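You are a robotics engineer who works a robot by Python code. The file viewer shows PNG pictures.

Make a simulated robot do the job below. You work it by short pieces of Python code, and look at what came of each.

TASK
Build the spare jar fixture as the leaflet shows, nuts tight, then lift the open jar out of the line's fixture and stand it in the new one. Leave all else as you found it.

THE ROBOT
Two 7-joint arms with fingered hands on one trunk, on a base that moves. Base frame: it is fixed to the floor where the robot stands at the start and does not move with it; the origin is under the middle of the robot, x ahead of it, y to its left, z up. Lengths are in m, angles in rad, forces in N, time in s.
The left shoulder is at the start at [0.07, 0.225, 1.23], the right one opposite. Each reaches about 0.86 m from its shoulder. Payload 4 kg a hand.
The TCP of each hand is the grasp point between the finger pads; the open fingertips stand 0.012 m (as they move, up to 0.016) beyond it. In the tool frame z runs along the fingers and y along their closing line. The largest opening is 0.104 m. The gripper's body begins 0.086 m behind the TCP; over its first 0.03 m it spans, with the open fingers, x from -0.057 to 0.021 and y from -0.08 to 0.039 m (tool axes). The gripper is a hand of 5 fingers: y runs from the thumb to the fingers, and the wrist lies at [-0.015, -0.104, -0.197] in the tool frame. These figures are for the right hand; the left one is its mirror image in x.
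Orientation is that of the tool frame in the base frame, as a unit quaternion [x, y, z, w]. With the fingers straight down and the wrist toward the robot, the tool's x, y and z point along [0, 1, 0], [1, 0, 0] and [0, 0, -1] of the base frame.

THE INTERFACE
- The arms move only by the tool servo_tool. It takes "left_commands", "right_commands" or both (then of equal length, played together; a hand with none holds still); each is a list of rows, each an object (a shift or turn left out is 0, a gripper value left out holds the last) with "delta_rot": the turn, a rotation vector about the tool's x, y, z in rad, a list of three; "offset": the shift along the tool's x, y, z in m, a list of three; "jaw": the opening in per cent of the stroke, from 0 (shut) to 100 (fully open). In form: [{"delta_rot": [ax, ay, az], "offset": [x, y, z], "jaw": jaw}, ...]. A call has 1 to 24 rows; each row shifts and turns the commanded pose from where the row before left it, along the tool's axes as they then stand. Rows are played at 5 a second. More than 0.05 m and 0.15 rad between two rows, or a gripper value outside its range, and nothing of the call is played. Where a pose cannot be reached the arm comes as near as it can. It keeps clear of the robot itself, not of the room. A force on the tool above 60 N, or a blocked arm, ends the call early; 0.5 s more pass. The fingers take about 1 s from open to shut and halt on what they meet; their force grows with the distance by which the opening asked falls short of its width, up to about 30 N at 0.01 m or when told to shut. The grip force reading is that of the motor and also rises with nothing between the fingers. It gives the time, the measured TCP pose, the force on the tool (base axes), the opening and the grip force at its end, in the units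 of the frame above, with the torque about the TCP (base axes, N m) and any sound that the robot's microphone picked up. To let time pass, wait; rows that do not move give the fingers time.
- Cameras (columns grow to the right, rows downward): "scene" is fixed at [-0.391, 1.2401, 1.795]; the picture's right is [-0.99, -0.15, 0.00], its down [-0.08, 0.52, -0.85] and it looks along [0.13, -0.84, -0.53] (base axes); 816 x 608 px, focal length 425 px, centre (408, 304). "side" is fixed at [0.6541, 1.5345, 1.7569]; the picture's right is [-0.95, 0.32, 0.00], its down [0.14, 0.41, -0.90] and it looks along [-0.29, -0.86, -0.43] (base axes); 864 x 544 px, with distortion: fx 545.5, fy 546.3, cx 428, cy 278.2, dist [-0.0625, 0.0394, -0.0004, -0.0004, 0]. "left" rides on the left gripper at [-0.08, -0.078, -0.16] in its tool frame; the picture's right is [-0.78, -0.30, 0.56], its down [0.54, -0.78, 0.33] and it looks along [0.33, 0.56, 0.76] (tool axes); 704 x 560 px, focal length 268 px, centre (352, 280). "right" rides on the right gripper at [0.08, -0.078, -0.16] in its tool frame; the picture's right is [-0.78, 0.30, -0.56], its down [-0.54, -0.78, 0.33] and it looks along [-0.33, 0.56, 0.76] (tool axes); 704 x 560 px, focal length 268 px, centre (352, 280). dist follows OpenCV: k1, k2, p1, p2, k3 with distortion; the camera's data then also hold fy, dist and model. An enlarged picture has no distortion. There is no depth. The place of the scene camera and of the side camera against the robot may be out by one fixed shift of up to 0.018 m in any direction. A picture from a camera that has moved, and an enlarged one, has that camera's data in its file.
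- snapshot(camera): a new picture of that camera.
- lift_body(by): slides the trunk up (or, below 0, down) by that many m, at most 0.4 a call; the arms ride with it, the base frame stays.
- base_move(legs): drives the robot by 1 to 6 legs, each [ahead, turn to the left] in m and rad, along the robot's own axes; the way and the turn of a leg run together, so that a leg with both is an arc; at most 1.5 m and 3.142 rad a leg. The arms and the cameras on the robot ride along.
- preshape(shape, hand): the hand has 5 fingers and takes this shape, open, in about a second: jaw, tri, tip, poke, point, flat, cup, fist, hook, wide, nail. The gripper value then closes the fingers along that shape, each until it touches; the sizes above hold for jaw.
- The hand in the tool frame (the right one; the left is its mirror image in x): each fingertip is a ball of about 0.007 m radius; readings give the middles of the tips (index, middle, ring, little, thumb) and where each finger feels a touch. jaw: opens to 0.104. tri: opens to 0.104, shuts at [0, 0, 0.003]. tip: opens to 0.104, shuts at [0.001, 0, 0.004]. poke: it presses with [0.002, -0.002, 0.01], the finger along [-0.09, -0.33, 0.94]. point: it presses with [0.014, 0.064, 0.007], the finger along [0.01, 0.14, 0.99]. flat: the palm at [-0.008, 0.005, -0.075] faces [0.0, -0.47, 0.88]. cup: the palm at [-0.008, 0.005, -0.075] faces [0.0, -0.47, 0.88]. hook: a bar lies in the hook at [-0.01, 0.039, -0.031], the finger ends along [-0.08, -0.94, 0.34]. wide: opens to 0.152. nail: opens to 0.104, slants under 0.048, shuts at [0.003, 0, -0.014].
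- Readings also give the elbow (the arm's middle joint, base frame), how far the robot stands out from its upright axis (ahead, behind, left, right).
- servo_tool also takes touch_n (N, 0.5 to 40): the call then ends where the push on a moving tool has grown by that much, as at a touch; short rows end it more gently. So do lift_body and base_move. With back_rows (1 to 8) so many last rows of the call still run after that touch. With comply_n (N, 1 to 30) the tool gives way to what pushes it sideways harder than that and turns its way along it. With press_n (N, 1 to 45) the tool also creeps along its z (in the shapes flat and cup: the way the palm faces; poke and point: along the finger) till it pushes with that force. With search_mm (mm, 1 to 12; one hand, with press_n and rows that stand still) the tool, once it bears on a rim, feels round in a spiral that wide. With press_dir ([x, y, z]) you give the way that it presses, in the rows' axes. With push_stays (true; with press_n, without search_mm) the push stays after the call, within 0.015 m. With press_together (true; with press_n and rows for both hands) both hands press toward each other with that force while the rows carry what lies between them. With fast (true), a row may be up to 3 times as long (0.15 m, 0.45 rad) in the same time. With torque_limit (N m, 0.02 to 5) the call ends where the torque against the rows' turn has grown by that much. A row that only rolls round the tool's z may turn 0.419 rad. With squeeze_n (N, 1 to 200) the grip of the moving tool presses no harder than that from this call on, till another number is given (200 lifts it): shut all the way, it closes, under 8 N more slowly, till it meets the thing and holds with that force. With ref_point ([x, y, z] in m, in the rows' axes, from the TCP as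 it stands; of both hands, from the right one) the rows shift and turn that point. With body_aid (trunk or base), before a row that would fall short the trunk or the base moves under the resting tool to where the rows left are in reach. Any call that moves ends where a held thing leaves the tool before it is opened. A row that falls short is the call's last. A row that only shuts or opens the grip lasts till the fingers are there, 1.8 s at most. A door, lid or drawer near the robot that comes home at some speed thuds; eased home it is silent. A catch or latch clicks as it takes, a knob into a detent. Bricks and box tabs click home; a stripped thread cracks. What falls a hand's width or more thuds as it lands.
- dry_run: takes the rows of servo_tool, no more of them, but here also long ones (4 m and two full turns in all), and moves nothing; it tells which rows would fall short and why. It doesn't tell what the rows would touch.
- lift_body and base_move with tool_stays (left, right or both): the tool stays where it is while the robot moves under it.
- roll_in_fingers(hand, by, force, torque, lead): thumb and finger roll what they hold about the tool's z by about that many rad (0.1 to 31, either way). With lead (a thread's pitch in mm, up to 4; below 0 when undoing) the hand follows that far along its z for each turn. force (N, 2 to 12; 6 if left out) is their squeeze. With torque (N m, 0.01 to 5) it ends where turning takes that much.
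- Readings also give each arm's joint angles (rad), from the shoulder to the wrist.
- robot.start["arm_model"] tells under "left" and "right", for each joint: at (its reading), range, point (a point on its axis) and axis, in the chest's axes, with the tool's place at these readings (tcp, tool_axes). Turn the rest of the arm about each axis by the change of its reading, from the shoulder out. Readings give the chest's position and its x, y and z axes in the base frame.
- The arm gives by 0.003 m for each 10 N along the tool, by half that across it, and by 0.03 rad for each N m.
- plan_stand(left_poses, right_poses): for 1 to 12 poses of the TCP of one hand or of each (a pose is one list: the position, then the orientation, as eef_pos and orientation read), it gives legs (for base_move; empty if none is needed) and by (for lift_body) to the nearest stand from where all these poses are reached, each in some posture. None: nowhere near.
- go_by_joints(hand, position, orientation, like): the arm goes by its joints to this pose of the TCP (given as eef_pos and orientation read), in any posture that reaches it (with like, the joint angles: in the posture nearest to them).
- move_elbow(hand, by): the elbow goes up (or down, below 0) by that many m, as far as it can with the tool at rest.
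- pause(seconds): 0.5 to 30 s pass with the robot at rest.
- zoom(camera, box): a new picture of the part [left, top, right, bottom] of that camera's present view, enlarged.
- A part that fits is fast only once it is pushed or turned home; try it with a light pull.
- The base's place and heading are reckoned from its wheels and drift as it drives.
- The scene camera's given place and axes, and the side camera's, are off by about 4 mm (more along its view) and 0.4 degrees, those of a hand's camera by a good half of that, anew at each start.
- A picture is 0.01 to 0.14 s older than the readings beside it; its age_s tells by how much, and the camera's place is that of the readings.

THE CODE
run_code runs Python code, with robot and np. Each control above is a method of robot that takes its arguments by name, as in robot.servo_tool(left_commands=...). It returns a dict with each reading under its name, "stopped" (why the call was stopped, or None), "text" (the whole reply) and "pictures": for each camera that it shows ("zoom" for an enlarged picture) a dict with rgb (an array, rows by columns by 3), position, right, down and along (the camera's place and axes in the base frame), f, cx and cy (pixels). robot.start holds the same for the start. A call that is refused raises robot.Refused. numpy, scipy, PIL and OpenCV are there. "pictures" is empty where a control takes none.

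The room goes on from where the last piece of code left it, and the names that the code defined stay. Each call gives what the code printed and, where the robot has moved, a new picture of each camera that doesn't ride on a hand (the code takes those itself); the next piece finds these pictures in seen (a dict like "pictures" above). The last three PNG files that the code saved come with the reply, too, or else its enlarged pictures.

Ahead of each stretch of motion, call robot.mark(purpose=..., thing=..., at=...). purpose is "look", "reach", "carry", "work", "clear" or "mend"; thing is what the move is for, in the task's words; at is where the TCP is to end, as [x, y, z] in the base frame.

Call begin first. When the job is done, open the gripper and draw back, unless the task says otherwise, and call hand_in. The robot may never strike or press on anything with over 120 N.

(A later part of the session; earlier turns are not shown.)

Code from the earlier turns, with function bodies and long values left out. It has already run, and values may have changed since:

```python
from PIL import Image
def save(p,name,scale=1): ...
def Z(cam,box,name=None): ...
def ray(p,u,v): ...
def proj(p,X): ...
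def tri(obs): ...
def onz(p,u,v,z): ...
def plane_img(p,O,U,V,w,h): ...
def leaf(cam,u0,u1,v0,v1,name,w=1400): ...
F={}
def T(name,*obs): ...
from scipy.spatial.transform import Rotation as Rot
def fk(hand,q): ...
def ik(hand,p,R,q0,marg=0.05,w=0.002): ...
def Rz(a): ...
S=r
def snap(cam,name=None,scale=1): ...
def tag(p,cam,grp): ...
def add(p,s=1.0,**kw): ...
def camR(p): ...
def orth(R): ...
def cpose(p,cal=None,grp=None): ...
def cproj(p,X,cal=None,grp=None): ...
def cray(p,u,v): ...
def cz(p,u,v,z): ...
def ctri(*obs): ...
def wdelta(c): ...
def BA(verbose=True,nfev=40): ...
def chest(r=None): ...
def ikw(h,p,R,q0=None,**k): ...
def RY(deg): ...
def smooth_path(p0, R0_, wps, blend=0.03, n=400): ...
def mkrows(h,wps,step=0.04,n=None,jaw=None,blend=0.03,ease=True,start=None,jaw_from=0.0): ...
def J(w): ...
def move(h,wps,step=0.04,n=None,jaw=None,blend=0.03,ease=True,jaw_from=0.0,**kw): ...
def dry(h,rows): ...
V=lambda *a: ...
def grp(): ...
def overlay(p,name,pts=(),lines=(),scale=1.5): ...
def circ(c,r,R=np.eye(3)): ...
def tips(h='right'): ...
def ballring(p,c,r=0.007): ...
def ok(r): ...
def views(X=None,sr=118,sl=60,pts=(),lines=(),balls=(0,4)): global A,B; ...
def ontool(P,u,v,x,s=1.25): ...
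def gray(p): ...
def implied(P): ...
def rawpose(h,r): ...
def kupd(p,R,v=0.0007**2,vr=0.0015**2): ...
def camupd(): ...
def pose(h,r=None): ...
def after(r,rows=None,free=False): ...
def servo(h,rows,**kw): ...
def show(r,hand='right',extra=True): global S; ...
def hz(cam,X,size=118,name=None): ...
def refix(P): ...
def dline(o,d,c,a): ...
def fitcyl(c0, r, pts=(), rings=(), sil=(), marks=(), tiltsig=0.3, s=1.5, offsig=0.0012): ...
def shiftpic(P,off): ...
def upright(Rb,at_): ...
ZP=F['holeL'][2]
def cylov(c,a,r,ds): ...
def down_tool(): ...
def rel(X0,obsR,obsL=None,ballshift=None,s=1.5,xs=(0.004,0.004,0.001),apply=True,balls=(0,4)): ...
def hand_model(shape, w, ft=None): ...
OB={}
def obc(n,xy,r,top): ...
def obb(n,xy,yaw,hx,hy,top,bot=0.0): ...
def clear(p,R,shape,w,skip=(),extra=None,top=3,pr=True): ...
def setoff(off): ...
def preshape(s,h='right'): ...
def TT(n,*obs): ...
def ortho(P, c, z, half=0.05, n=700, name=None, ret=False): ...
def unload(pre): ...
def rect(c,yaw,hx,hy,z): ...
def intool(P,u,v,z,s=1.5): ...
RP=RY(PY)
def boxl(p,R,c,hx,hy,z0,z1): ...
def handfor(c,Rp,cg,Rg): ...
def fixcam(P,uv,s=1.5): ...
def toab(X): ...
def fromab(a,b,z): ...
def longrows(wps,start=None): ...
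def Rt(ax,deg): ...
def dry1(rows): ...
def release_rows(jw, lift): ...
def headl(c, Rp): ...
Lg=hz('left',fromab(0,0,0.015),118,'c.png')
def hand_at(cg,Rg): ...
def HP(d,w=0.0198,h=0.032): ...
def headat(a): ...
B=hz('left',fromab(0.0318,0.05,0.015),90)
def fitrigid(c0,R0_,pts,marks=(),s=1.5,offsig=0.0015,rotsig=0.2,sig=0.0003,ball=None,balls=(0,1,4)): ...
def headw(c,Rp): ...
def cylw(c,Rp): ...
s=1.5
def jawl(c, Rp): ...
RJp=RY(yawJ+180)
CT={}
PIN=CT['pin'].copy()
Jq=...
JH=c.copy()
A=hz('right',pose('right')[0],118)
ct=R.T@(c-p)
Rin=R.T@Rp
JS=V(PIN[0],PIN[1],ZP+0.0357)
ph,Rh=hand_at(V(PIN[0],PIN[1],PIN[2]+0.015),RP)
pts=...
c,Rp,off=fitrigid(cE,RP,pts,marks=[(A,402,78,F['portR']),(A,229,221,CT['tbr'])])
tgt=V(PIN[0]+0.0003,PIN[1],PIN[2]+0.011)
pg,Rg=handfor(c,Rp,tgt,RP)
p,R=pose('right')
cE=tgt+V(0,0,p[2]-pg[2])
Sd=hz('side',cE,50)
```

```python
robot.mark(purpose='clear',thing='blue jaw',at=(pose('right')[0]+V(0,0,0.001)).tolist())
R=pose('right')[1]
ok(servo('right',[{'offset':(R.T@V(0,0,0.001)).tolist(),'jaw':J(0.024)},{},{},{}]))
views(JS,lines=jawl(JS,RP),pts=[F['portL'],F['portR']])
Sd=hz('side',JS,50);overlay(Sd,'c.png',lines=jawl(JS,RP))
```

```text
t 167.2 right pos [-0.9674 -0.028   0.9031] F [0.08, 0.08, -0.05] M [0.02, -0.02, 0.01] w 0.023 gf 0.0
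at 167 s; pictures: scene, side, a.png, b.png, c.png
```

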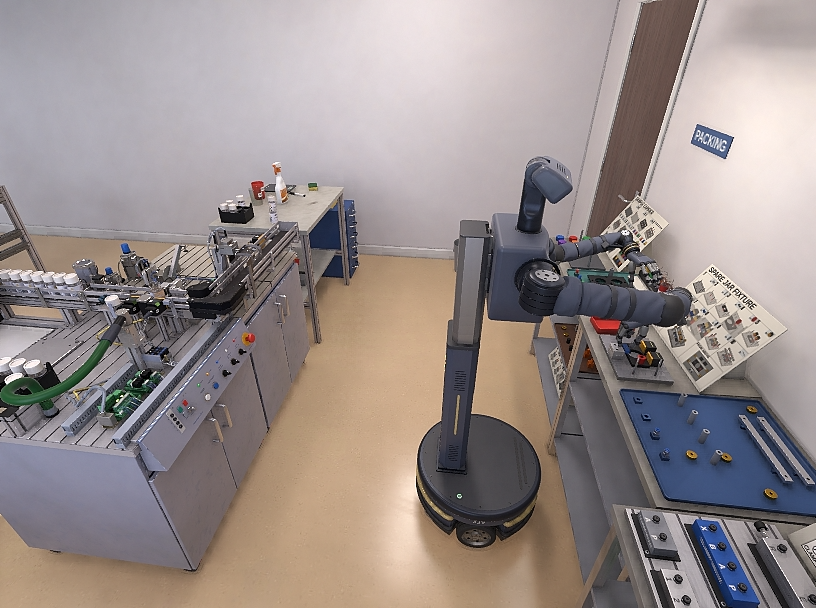

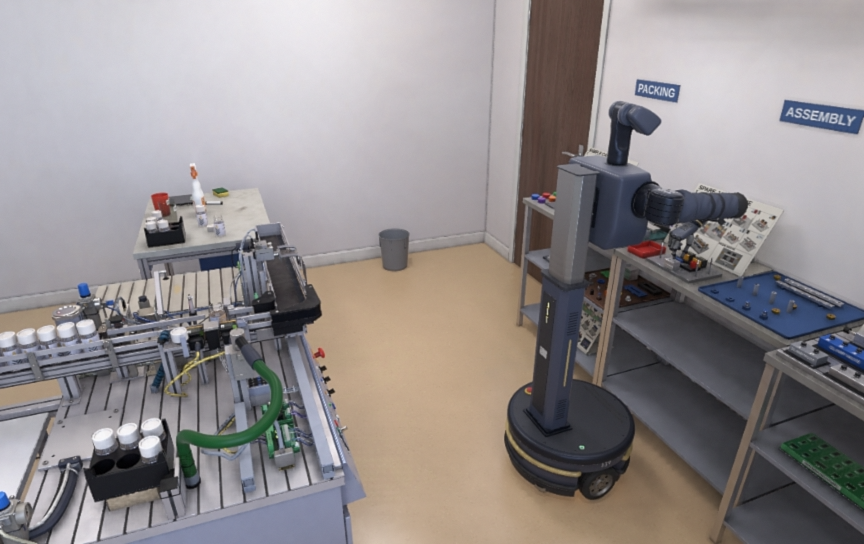

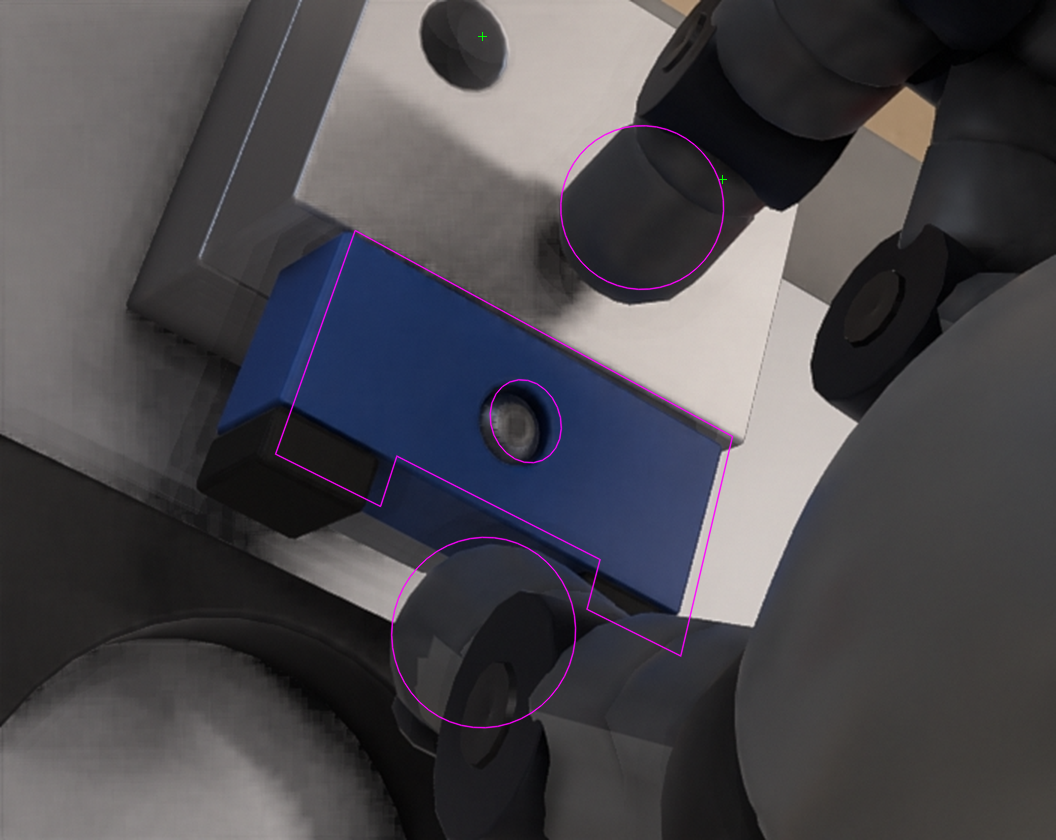

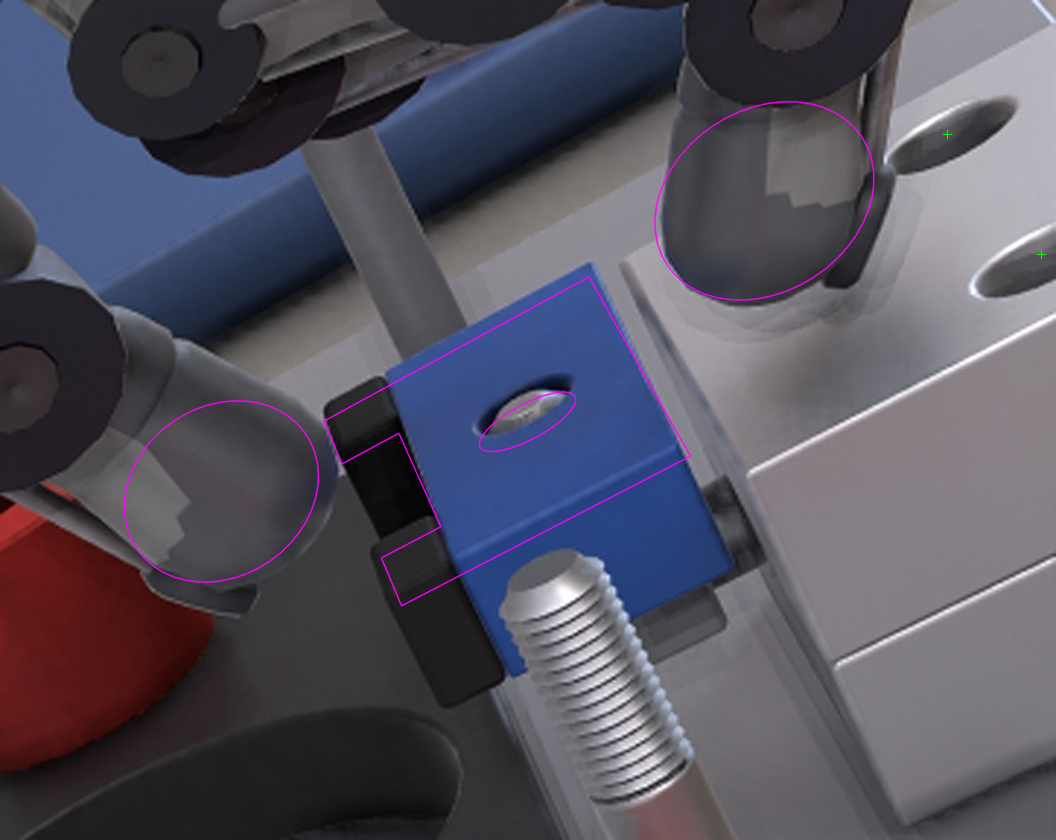

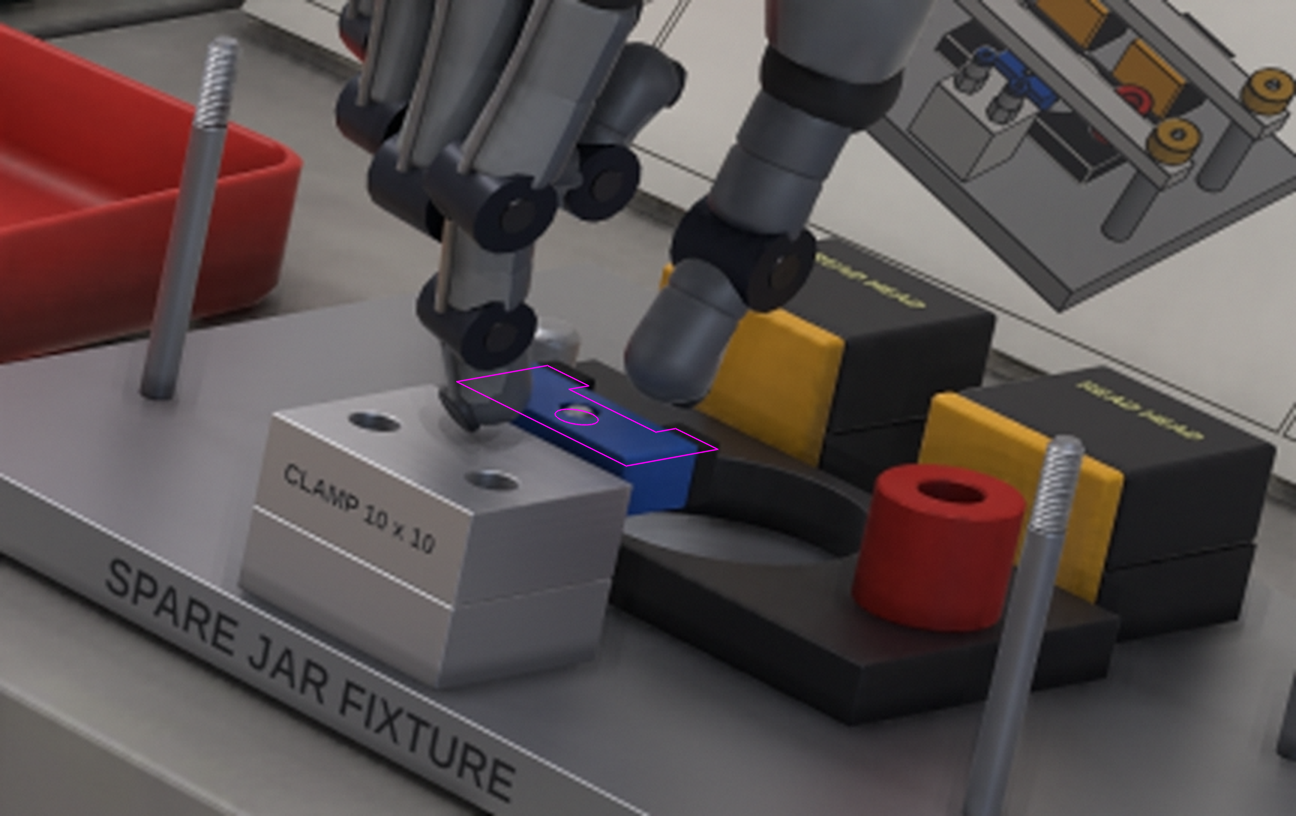

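```python
OB['jaw']=('b',fromab(0,-0.036,0)[:2],np.radians(0.25),0.0102,0.02,ZP+0.0367,0.0)
X=(F['fit1']+F['fit2'])/2-V(0,0,0.012)
Fs=hz('side',X,50);overlay(Fs,'a.png',pts=[F['fit1'],F['fit2']])
Fc=hz('scene',X,56);overlay(Fc,'b.png',pts=[F['fit1'],F['fit2']])
for nm in ['Ln','Lg','Lf','Rz0','Aw']: print(nm,globals()[nm].get('cam'),globals()[nm]['f'])
save(Lg,'c.png',1.5)
```

```text
Ln None 267.5
Lg left 1593.6
Lf side 4109.4
Rz0 None 267.5
Aw right 856.0
at 167 s; pictures: a.png, b.png, c.png
```

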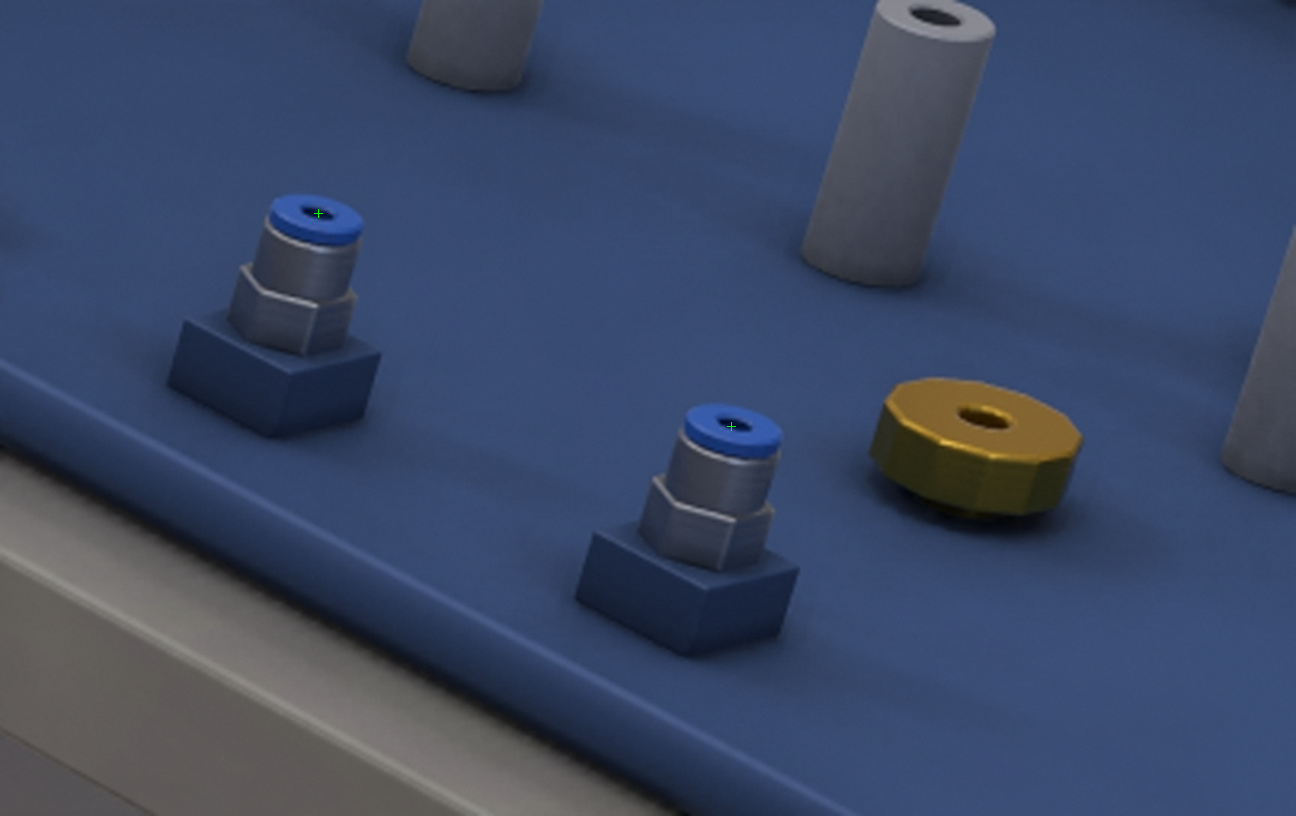

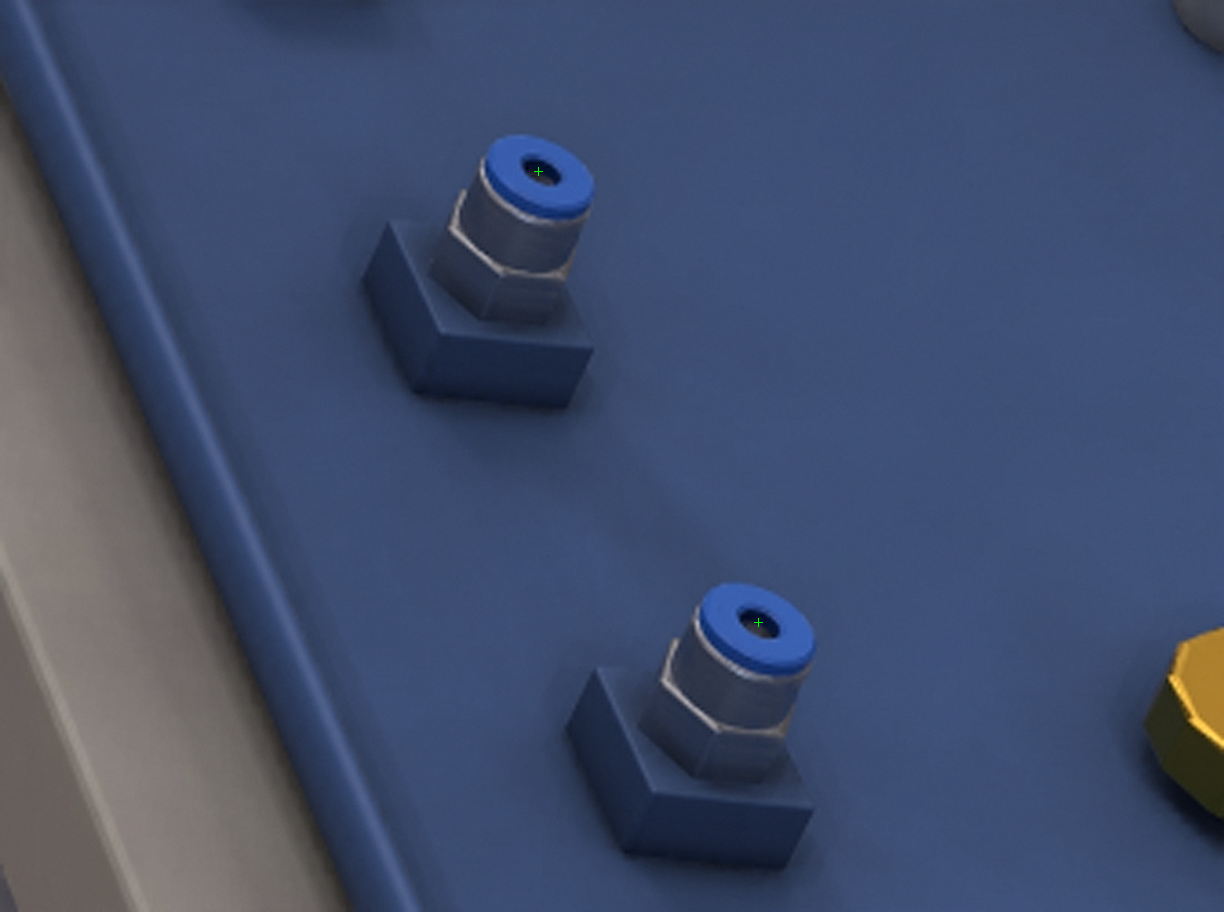

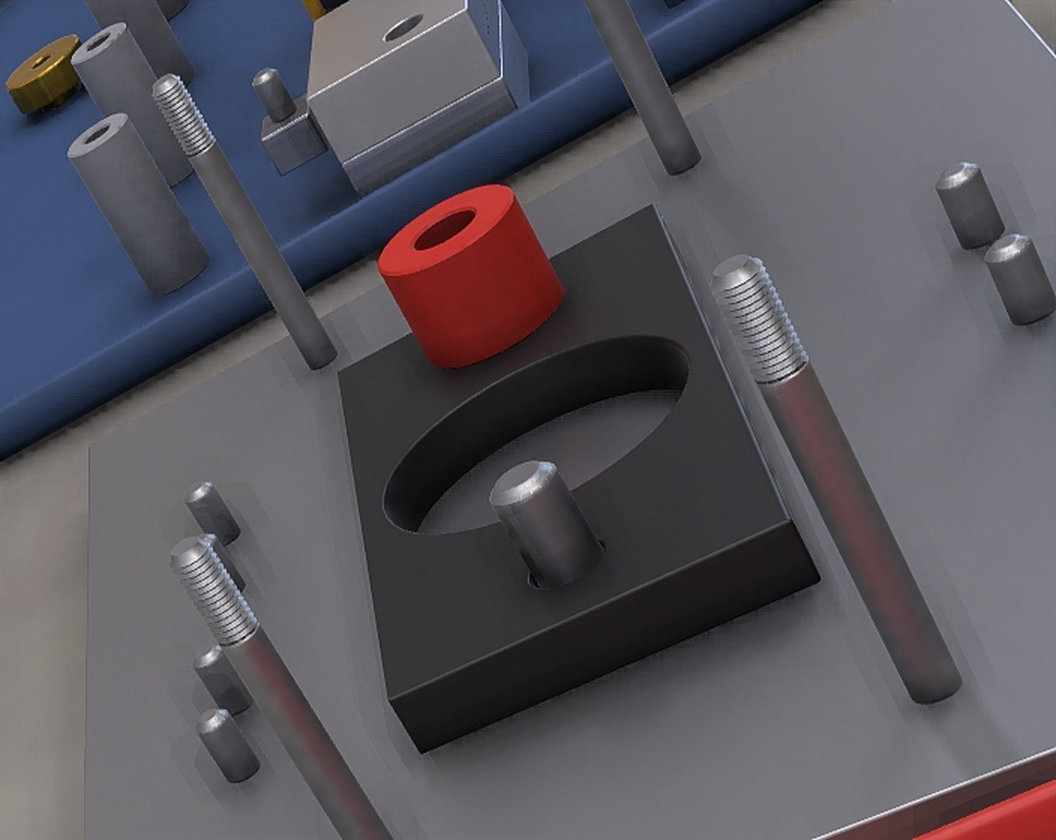

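```python
pr={'top1':((540,172),(317,213)),'hold1':((443,332),(288,377)),'hexT1':((503,272),(315,305)),'hexB1':((484,318),(303,353)),'hexT1b':((451,230),(262,289)),'holdb1':((418,393),(273,435)),
'top2':((759,623),(733,425)),'hold2':((654,792),(708,591)),'hexT2':((718,728),(735,520)),'hexB2':((696,778),(721,569)),'hexT2b':((661,682),(675,503))}
FT={}
for k,(a_,b_) in pr.items():
    X,e=ctri((Fc,a_[0]/s,a_[1]/s),(Fs,b_[0]/s,b_[1]/s));FT[k]=X;print(k,X,(e*1000).round(2))
for i in '12':
    for k in ['hexT%s','hexT%sb','hexB%s']:
        d=FT[k%i]-FT['top'+i];print(k%i,np.hypot(*d[:2])*1000,np.degrees(np.arctan2(d[1],d[0])),d[2]*1000)
ims=[Image.fromarray(np.asarray(globals()[n]['rgb']).astype(np.uint8)).resize((704,560)) for n in ['L1a','L1b','L1c','R1a','R1b','R1c']]
im=Image.new('RGB',(2112,1120))
for i,x in enumerate(ims): im.paste(x,((i%3)*704,(i//3)*560))
im.save('a.png')
```

```text
top1 [-0.9513  0.3322  0.8782] [0.09 0.09]
hold1 [-0.9433  0.3404  0.8559] [0.23 0.23]
hexT1 [-0.9484  0.338   0.8658] [0.13 0.13]
hexB1 [-0.9483  0.3384  0.8577] [0.19 0.19]
hexT1b [-0.9437  0.3325  0.8667] [0.13 0.13]
holdb1 [-0.9425  0.3416  0.8463] [0.19 0.19]
top2 [-0.9521  0.4029  0.8778] [0.05 0.05]
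hold2 [-0.9428  0.4126  0.857 ] [0.1 0.1]
hexT2 [-0.9484  0.4097  0.8662] [0.03 0.03]
hexB2 [-0.948   0.4103  0.8582] [0.24 0.24]
hexT2b [-0.9439  0.4035  0.8666] [0.13 0.13]
hexT1 6.541762913104358 63.83683510356879 -12.351274678152336
hexT1b 7.583506486297901 2.409030471992394 -11.498093286562927
hexB1 6.936767933322379 64.70204472158444 -20.450218126157992
hexT2 7.700136802414443 62.04141599818162 -11.59630381211263
hexT2b 8.173584746057523 4.4894006030327525 -11.22729696848368
hexB2 8.508373547813168 61.717595994483496 -19.63060055946897
at 167 s; pictures: none, as the robot has not moved
```

```python
im.save('a.png')
Lf=hz('side',V(-1.2,-0.12,0.94),110);overlay(Lf,'b.png')
Lf2=hz('scene',V(-1.2,-0.08,0.94),110);overlay(Lf2,'c.png')
```

```text
at 167 s; pictures: b.png, c.png
```

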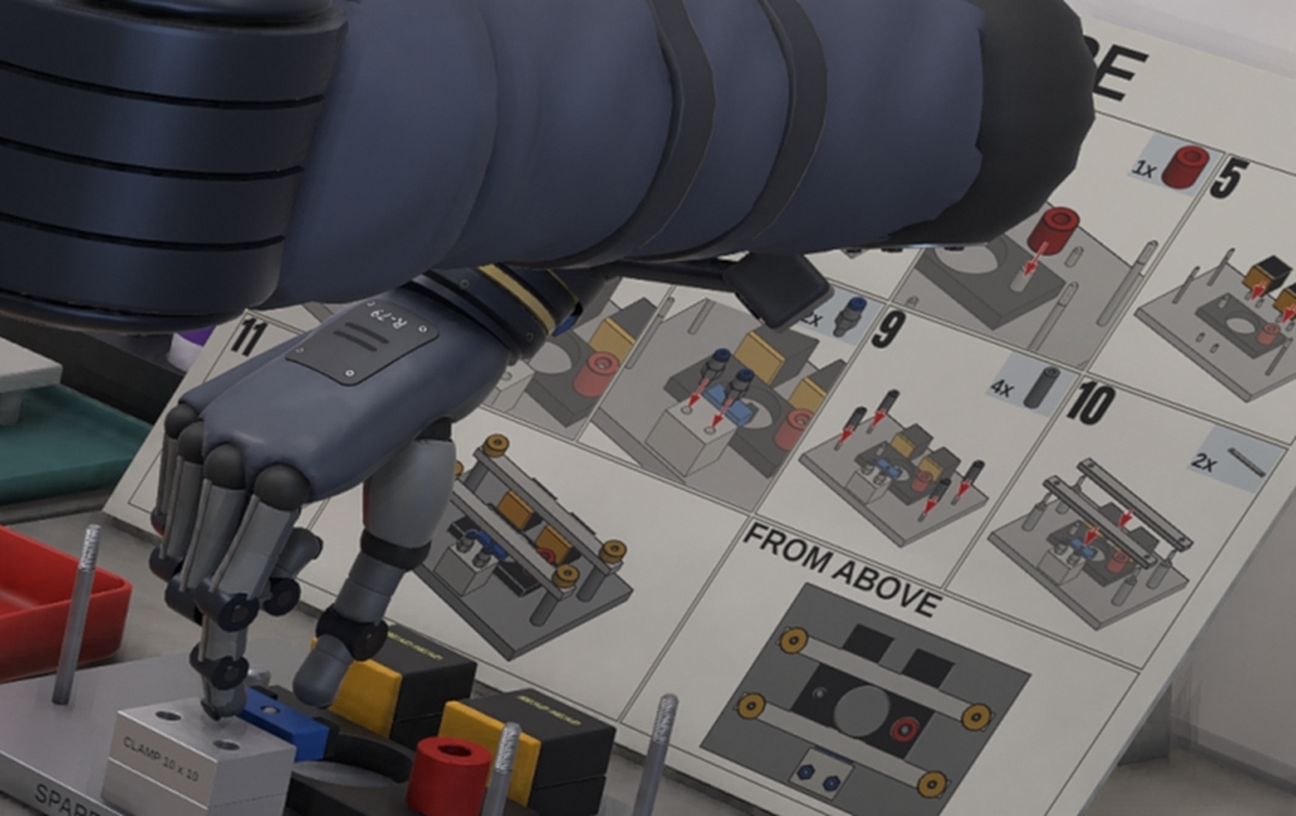

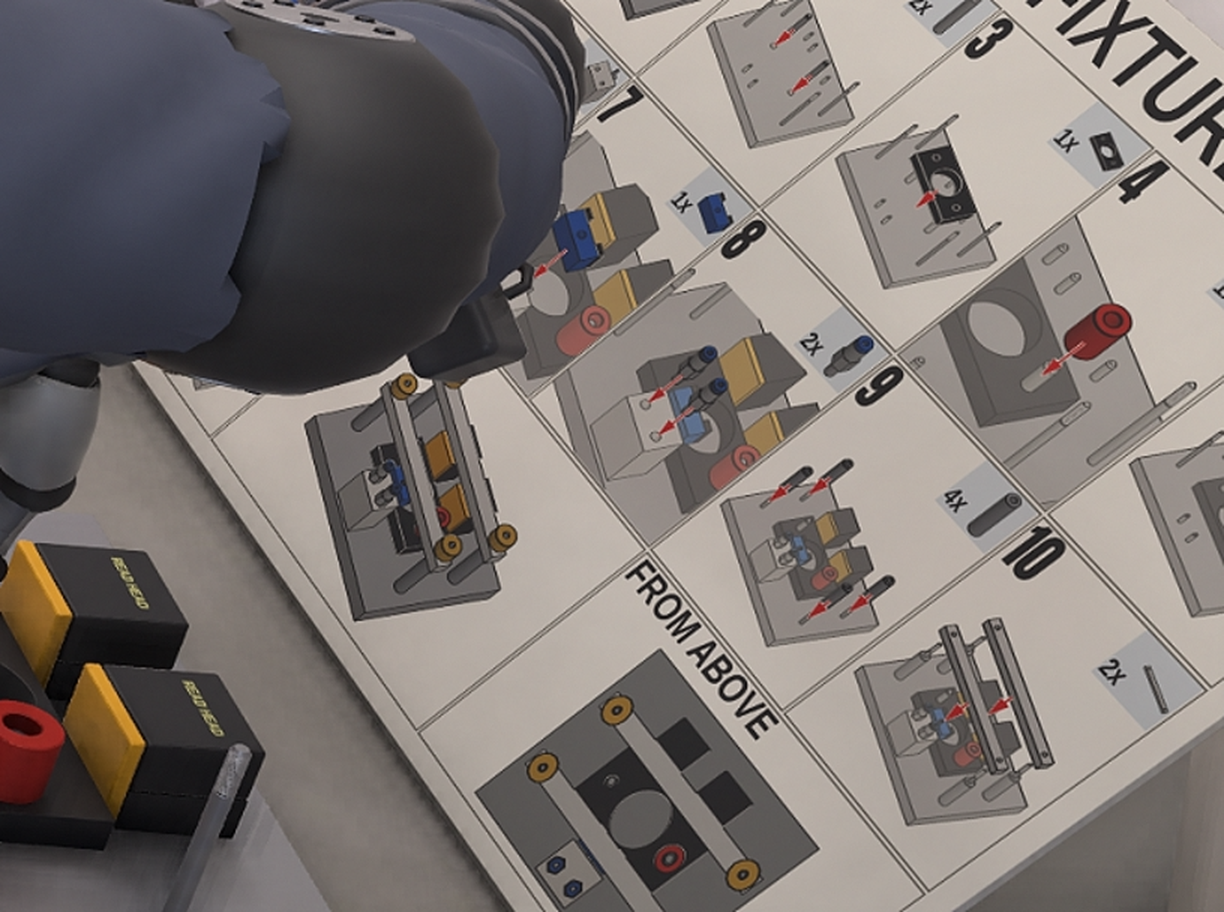

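```python
F['fit1']=V(-0.9512,0.3324,0.8781);F['fit2']=V(-0.9521,0.4028,0.8780)
RF=RY(-147)
def fitl(c,a=V(0,0,-1)):
    e1=np.cross(a,[1,0,0]);e1/=np.linalg.norm(e1);e2=np.cross(a,e1);t=np.linspace(0,2*np.pi,37)
    ring=lambda d,r:[c+a*d+r*(np.cos(x)*e1+np.sin(x)*e2) for x in t]
    return [ring(0,0.0063),ring(0,0.002),ring(0.0115,0.007),[c,c+a*0.03]]
p,R=pose('right')
gF=F['fit1']-V(0,0,0.003)-RF@V(0.0005,-0.001,0)
robot.mark(purpose='reach',thing='push-in fitting',at=gF.tolist())
ok(move('right',[(p+V(0,0,0.065),R),(V(-0.955,0.15,0.97),RY(-160)),(gF+V(0,0,0.07),RF),(gF+V(0,0,0.019),RF)],step=0.04,blend=0.04))
X=F['fit1']
A=hz('right',X+V(0,0,0.003),118);overlay(A,'a.png',lines=fitl(X)+[ballring(A,t) for t in tips()[[0,4]]])
Sd=hz('side',X+V(0,0,0.003),50);overlay(Sd,'c.png',lines=fitl(X)+[ballring(Sd,t) for t in tips()[[0,4]]])
Lf=hz('side',V(-1.18,-0.2,0.92),70);overlay(Lf,'b.png')
```

```text
t 170.6 right pos [-0.9509  0.3316  0.8934] F [0.1, -0.3, 0.4] M [-0.01, -0.04, 0.02] w 0.023 gf 0.1
  err mm [-0.8 -0.9 -0.7] deg [ 0.25  0.09 -0.01]
at 171 s; pictures: scene, side, a.png, c.png, b.png
```

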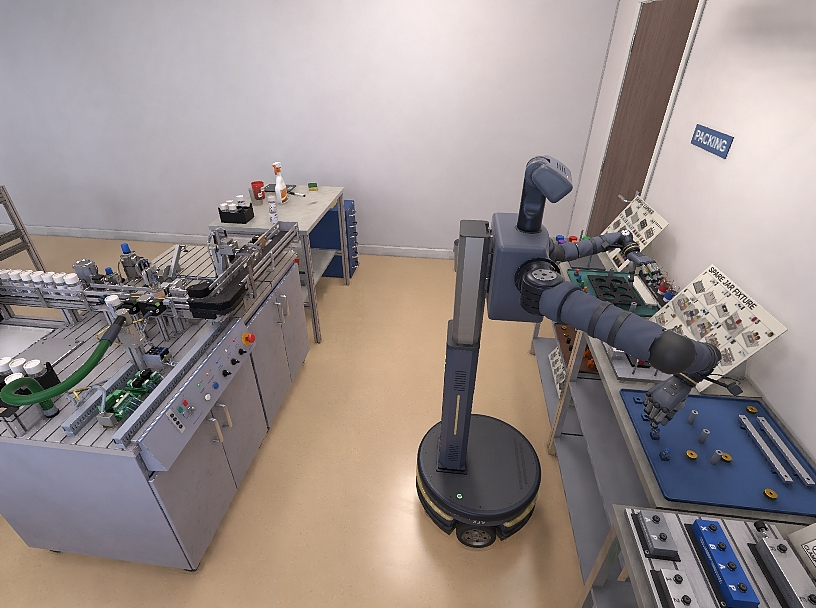

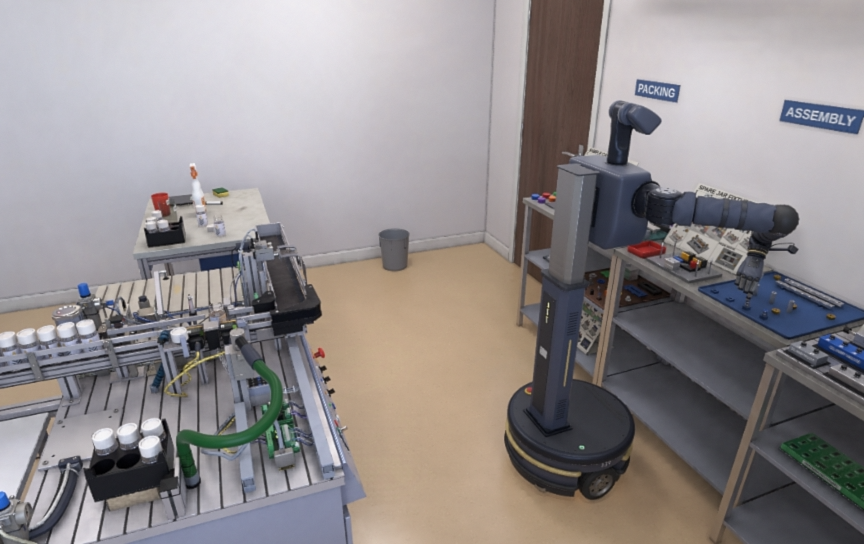

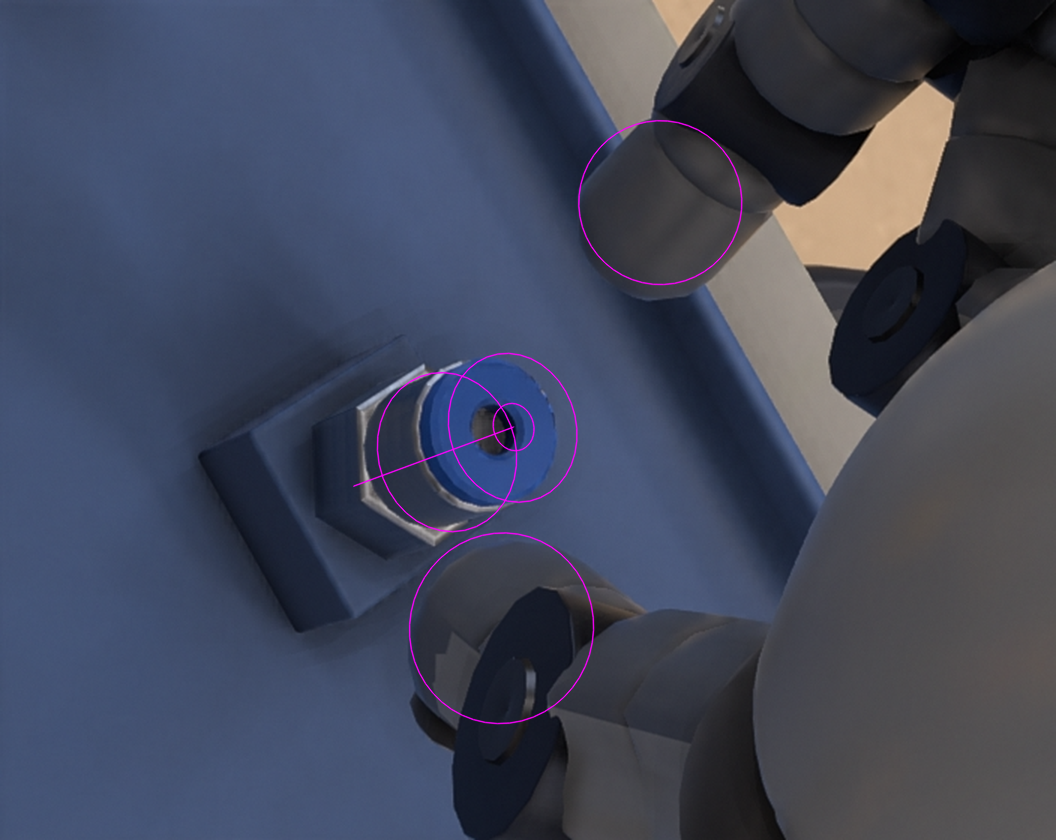

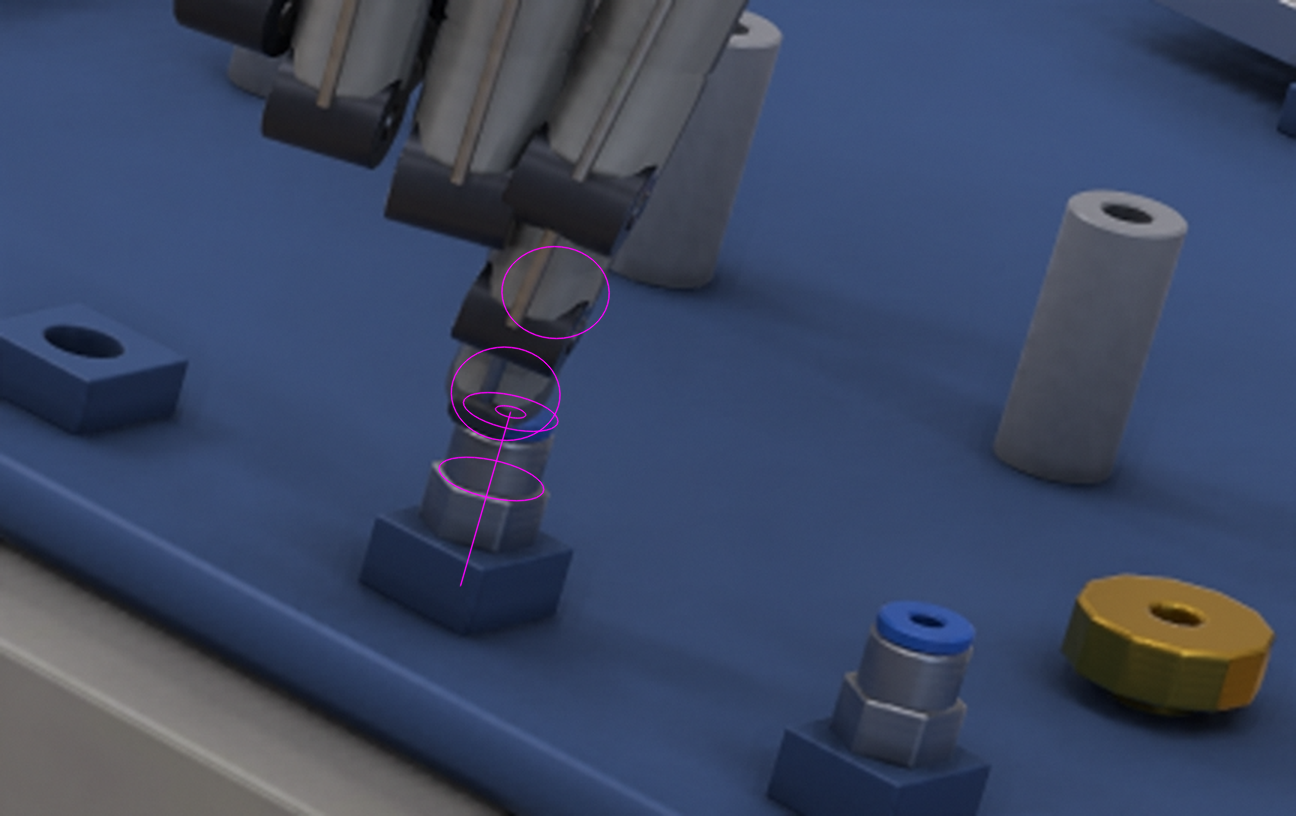

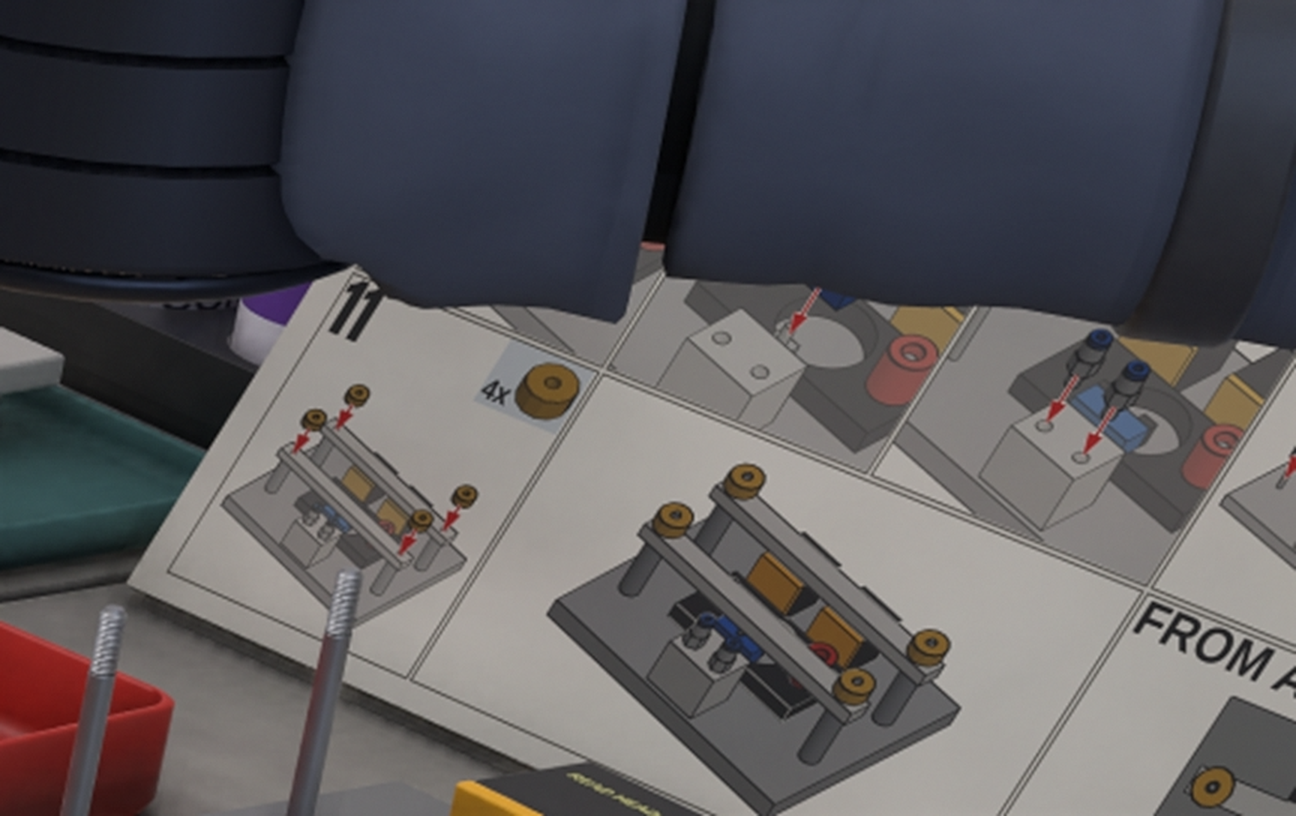

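```python
Sc=hz('scene',X+V(0,0,0.003),45);overlay(Sc,'b.png',lines=fitl(X)+[ballring(Sc,t) for t in tips()[[0,4]]])
B=hz('left',X+V(0,0,0.003),45);overlay(B,'c.png',lines=fitl(X)+[ballring(B,t) for t in tips()[[0,4]]])
p,R=pose('right');print(p,rawpose('right',S)[0]);Xa=cz(A,493/s,430/s,X[2]);print(Xa-X,R.T@(Xa-p))
```

```text
[-0.9509  0.3316  0.8934] [-0.9511  0.3315  0.8937]
[-0.0019  0.0007  0.    ] [ 0.0024 -0.0011  0.0153]
at 171 s; pictures: b.png, c.png
```

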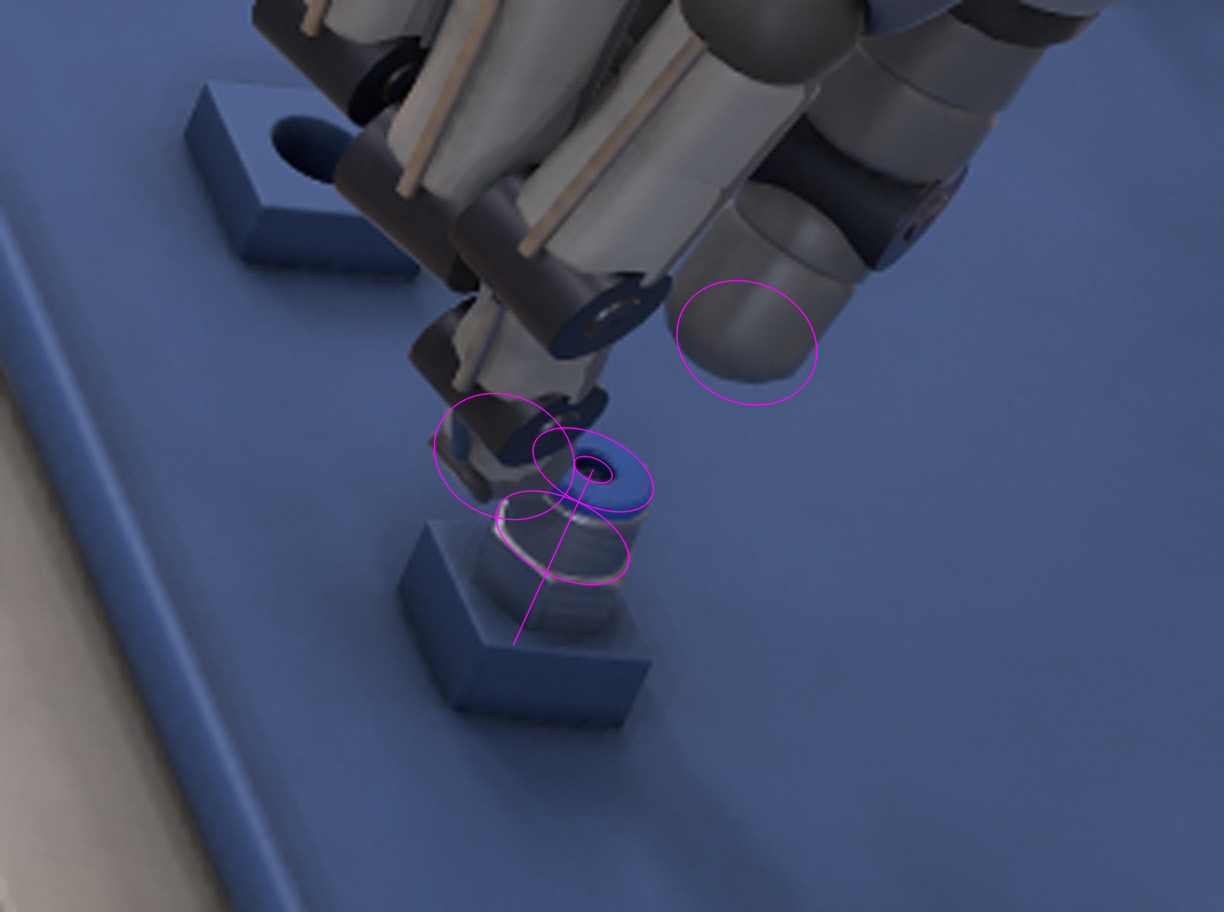

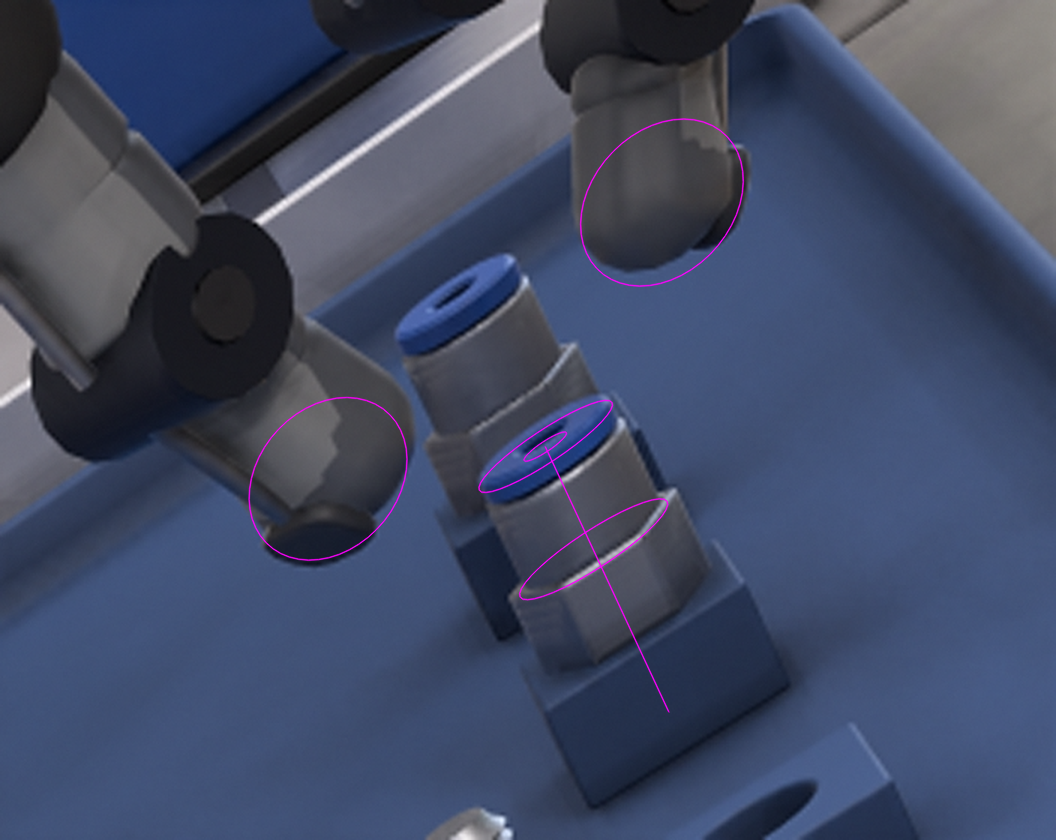

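```python
Xf=rel(F['fit1'],(493,430),(545,445),ballshift=(-5,-15),xs=(0.0004,0.0004,0.0004))
gF=Xf-V(0,0,0.0032)-RF@V(0.0005,-0.001,0)
robot.mark(purpose='reach',thing='push-in fitting',at=gF.tolist())
ok(move('right',[(gF+V(0,0,0.012),RF),(gF,RF)],step=0.008,blend=0.004,touch_n=4))
ok(servo('right',[{'jaw':0},{},{}],squeeze_n=5))
print(S['right_fingertips'])
views(Xf,sl=45,lines=fitl(Xf))
```

```text
X [-0.9513  0.3325  0.8781] dX mm [-0.1  0.1 -0. ] off mm [ 0.6 -0.4  1.8] X in tool [ 0.0016 -0.0002  0.0171]
t 172.0 right pos [-0.9507  0.3333  0.8739] F [0.4, 0.8, 0.2] M [0.0, 0.0, -0.02] w 0.023 gf 0.1
  err mm [-0.5  0.7 -1. ] deg [-0.23 -0.02 -0.  ]
t 173.9 right pos [-0.9508  0.3335  0.8736] F [0.17, 0.04, -0.09] M [0.0, 0.01, 0.02] w 0.0098 gf 4.7
  | right_touch: [[0.0011, 0.005, 0.0037], -, -, -, [0.0006, -0.0083, 0.0027]]
[[0.0005, 0.0096, 0.0039], [-0.0092, -0.0027, -0.0546], [-0.0248, -0.0077, -0.0628], [-0.0357, -0.0073, -0.0679], [-0.0002, -0.0142, 0.003]]
at 174 s; pictures: scene, side, a.png, b.png
```

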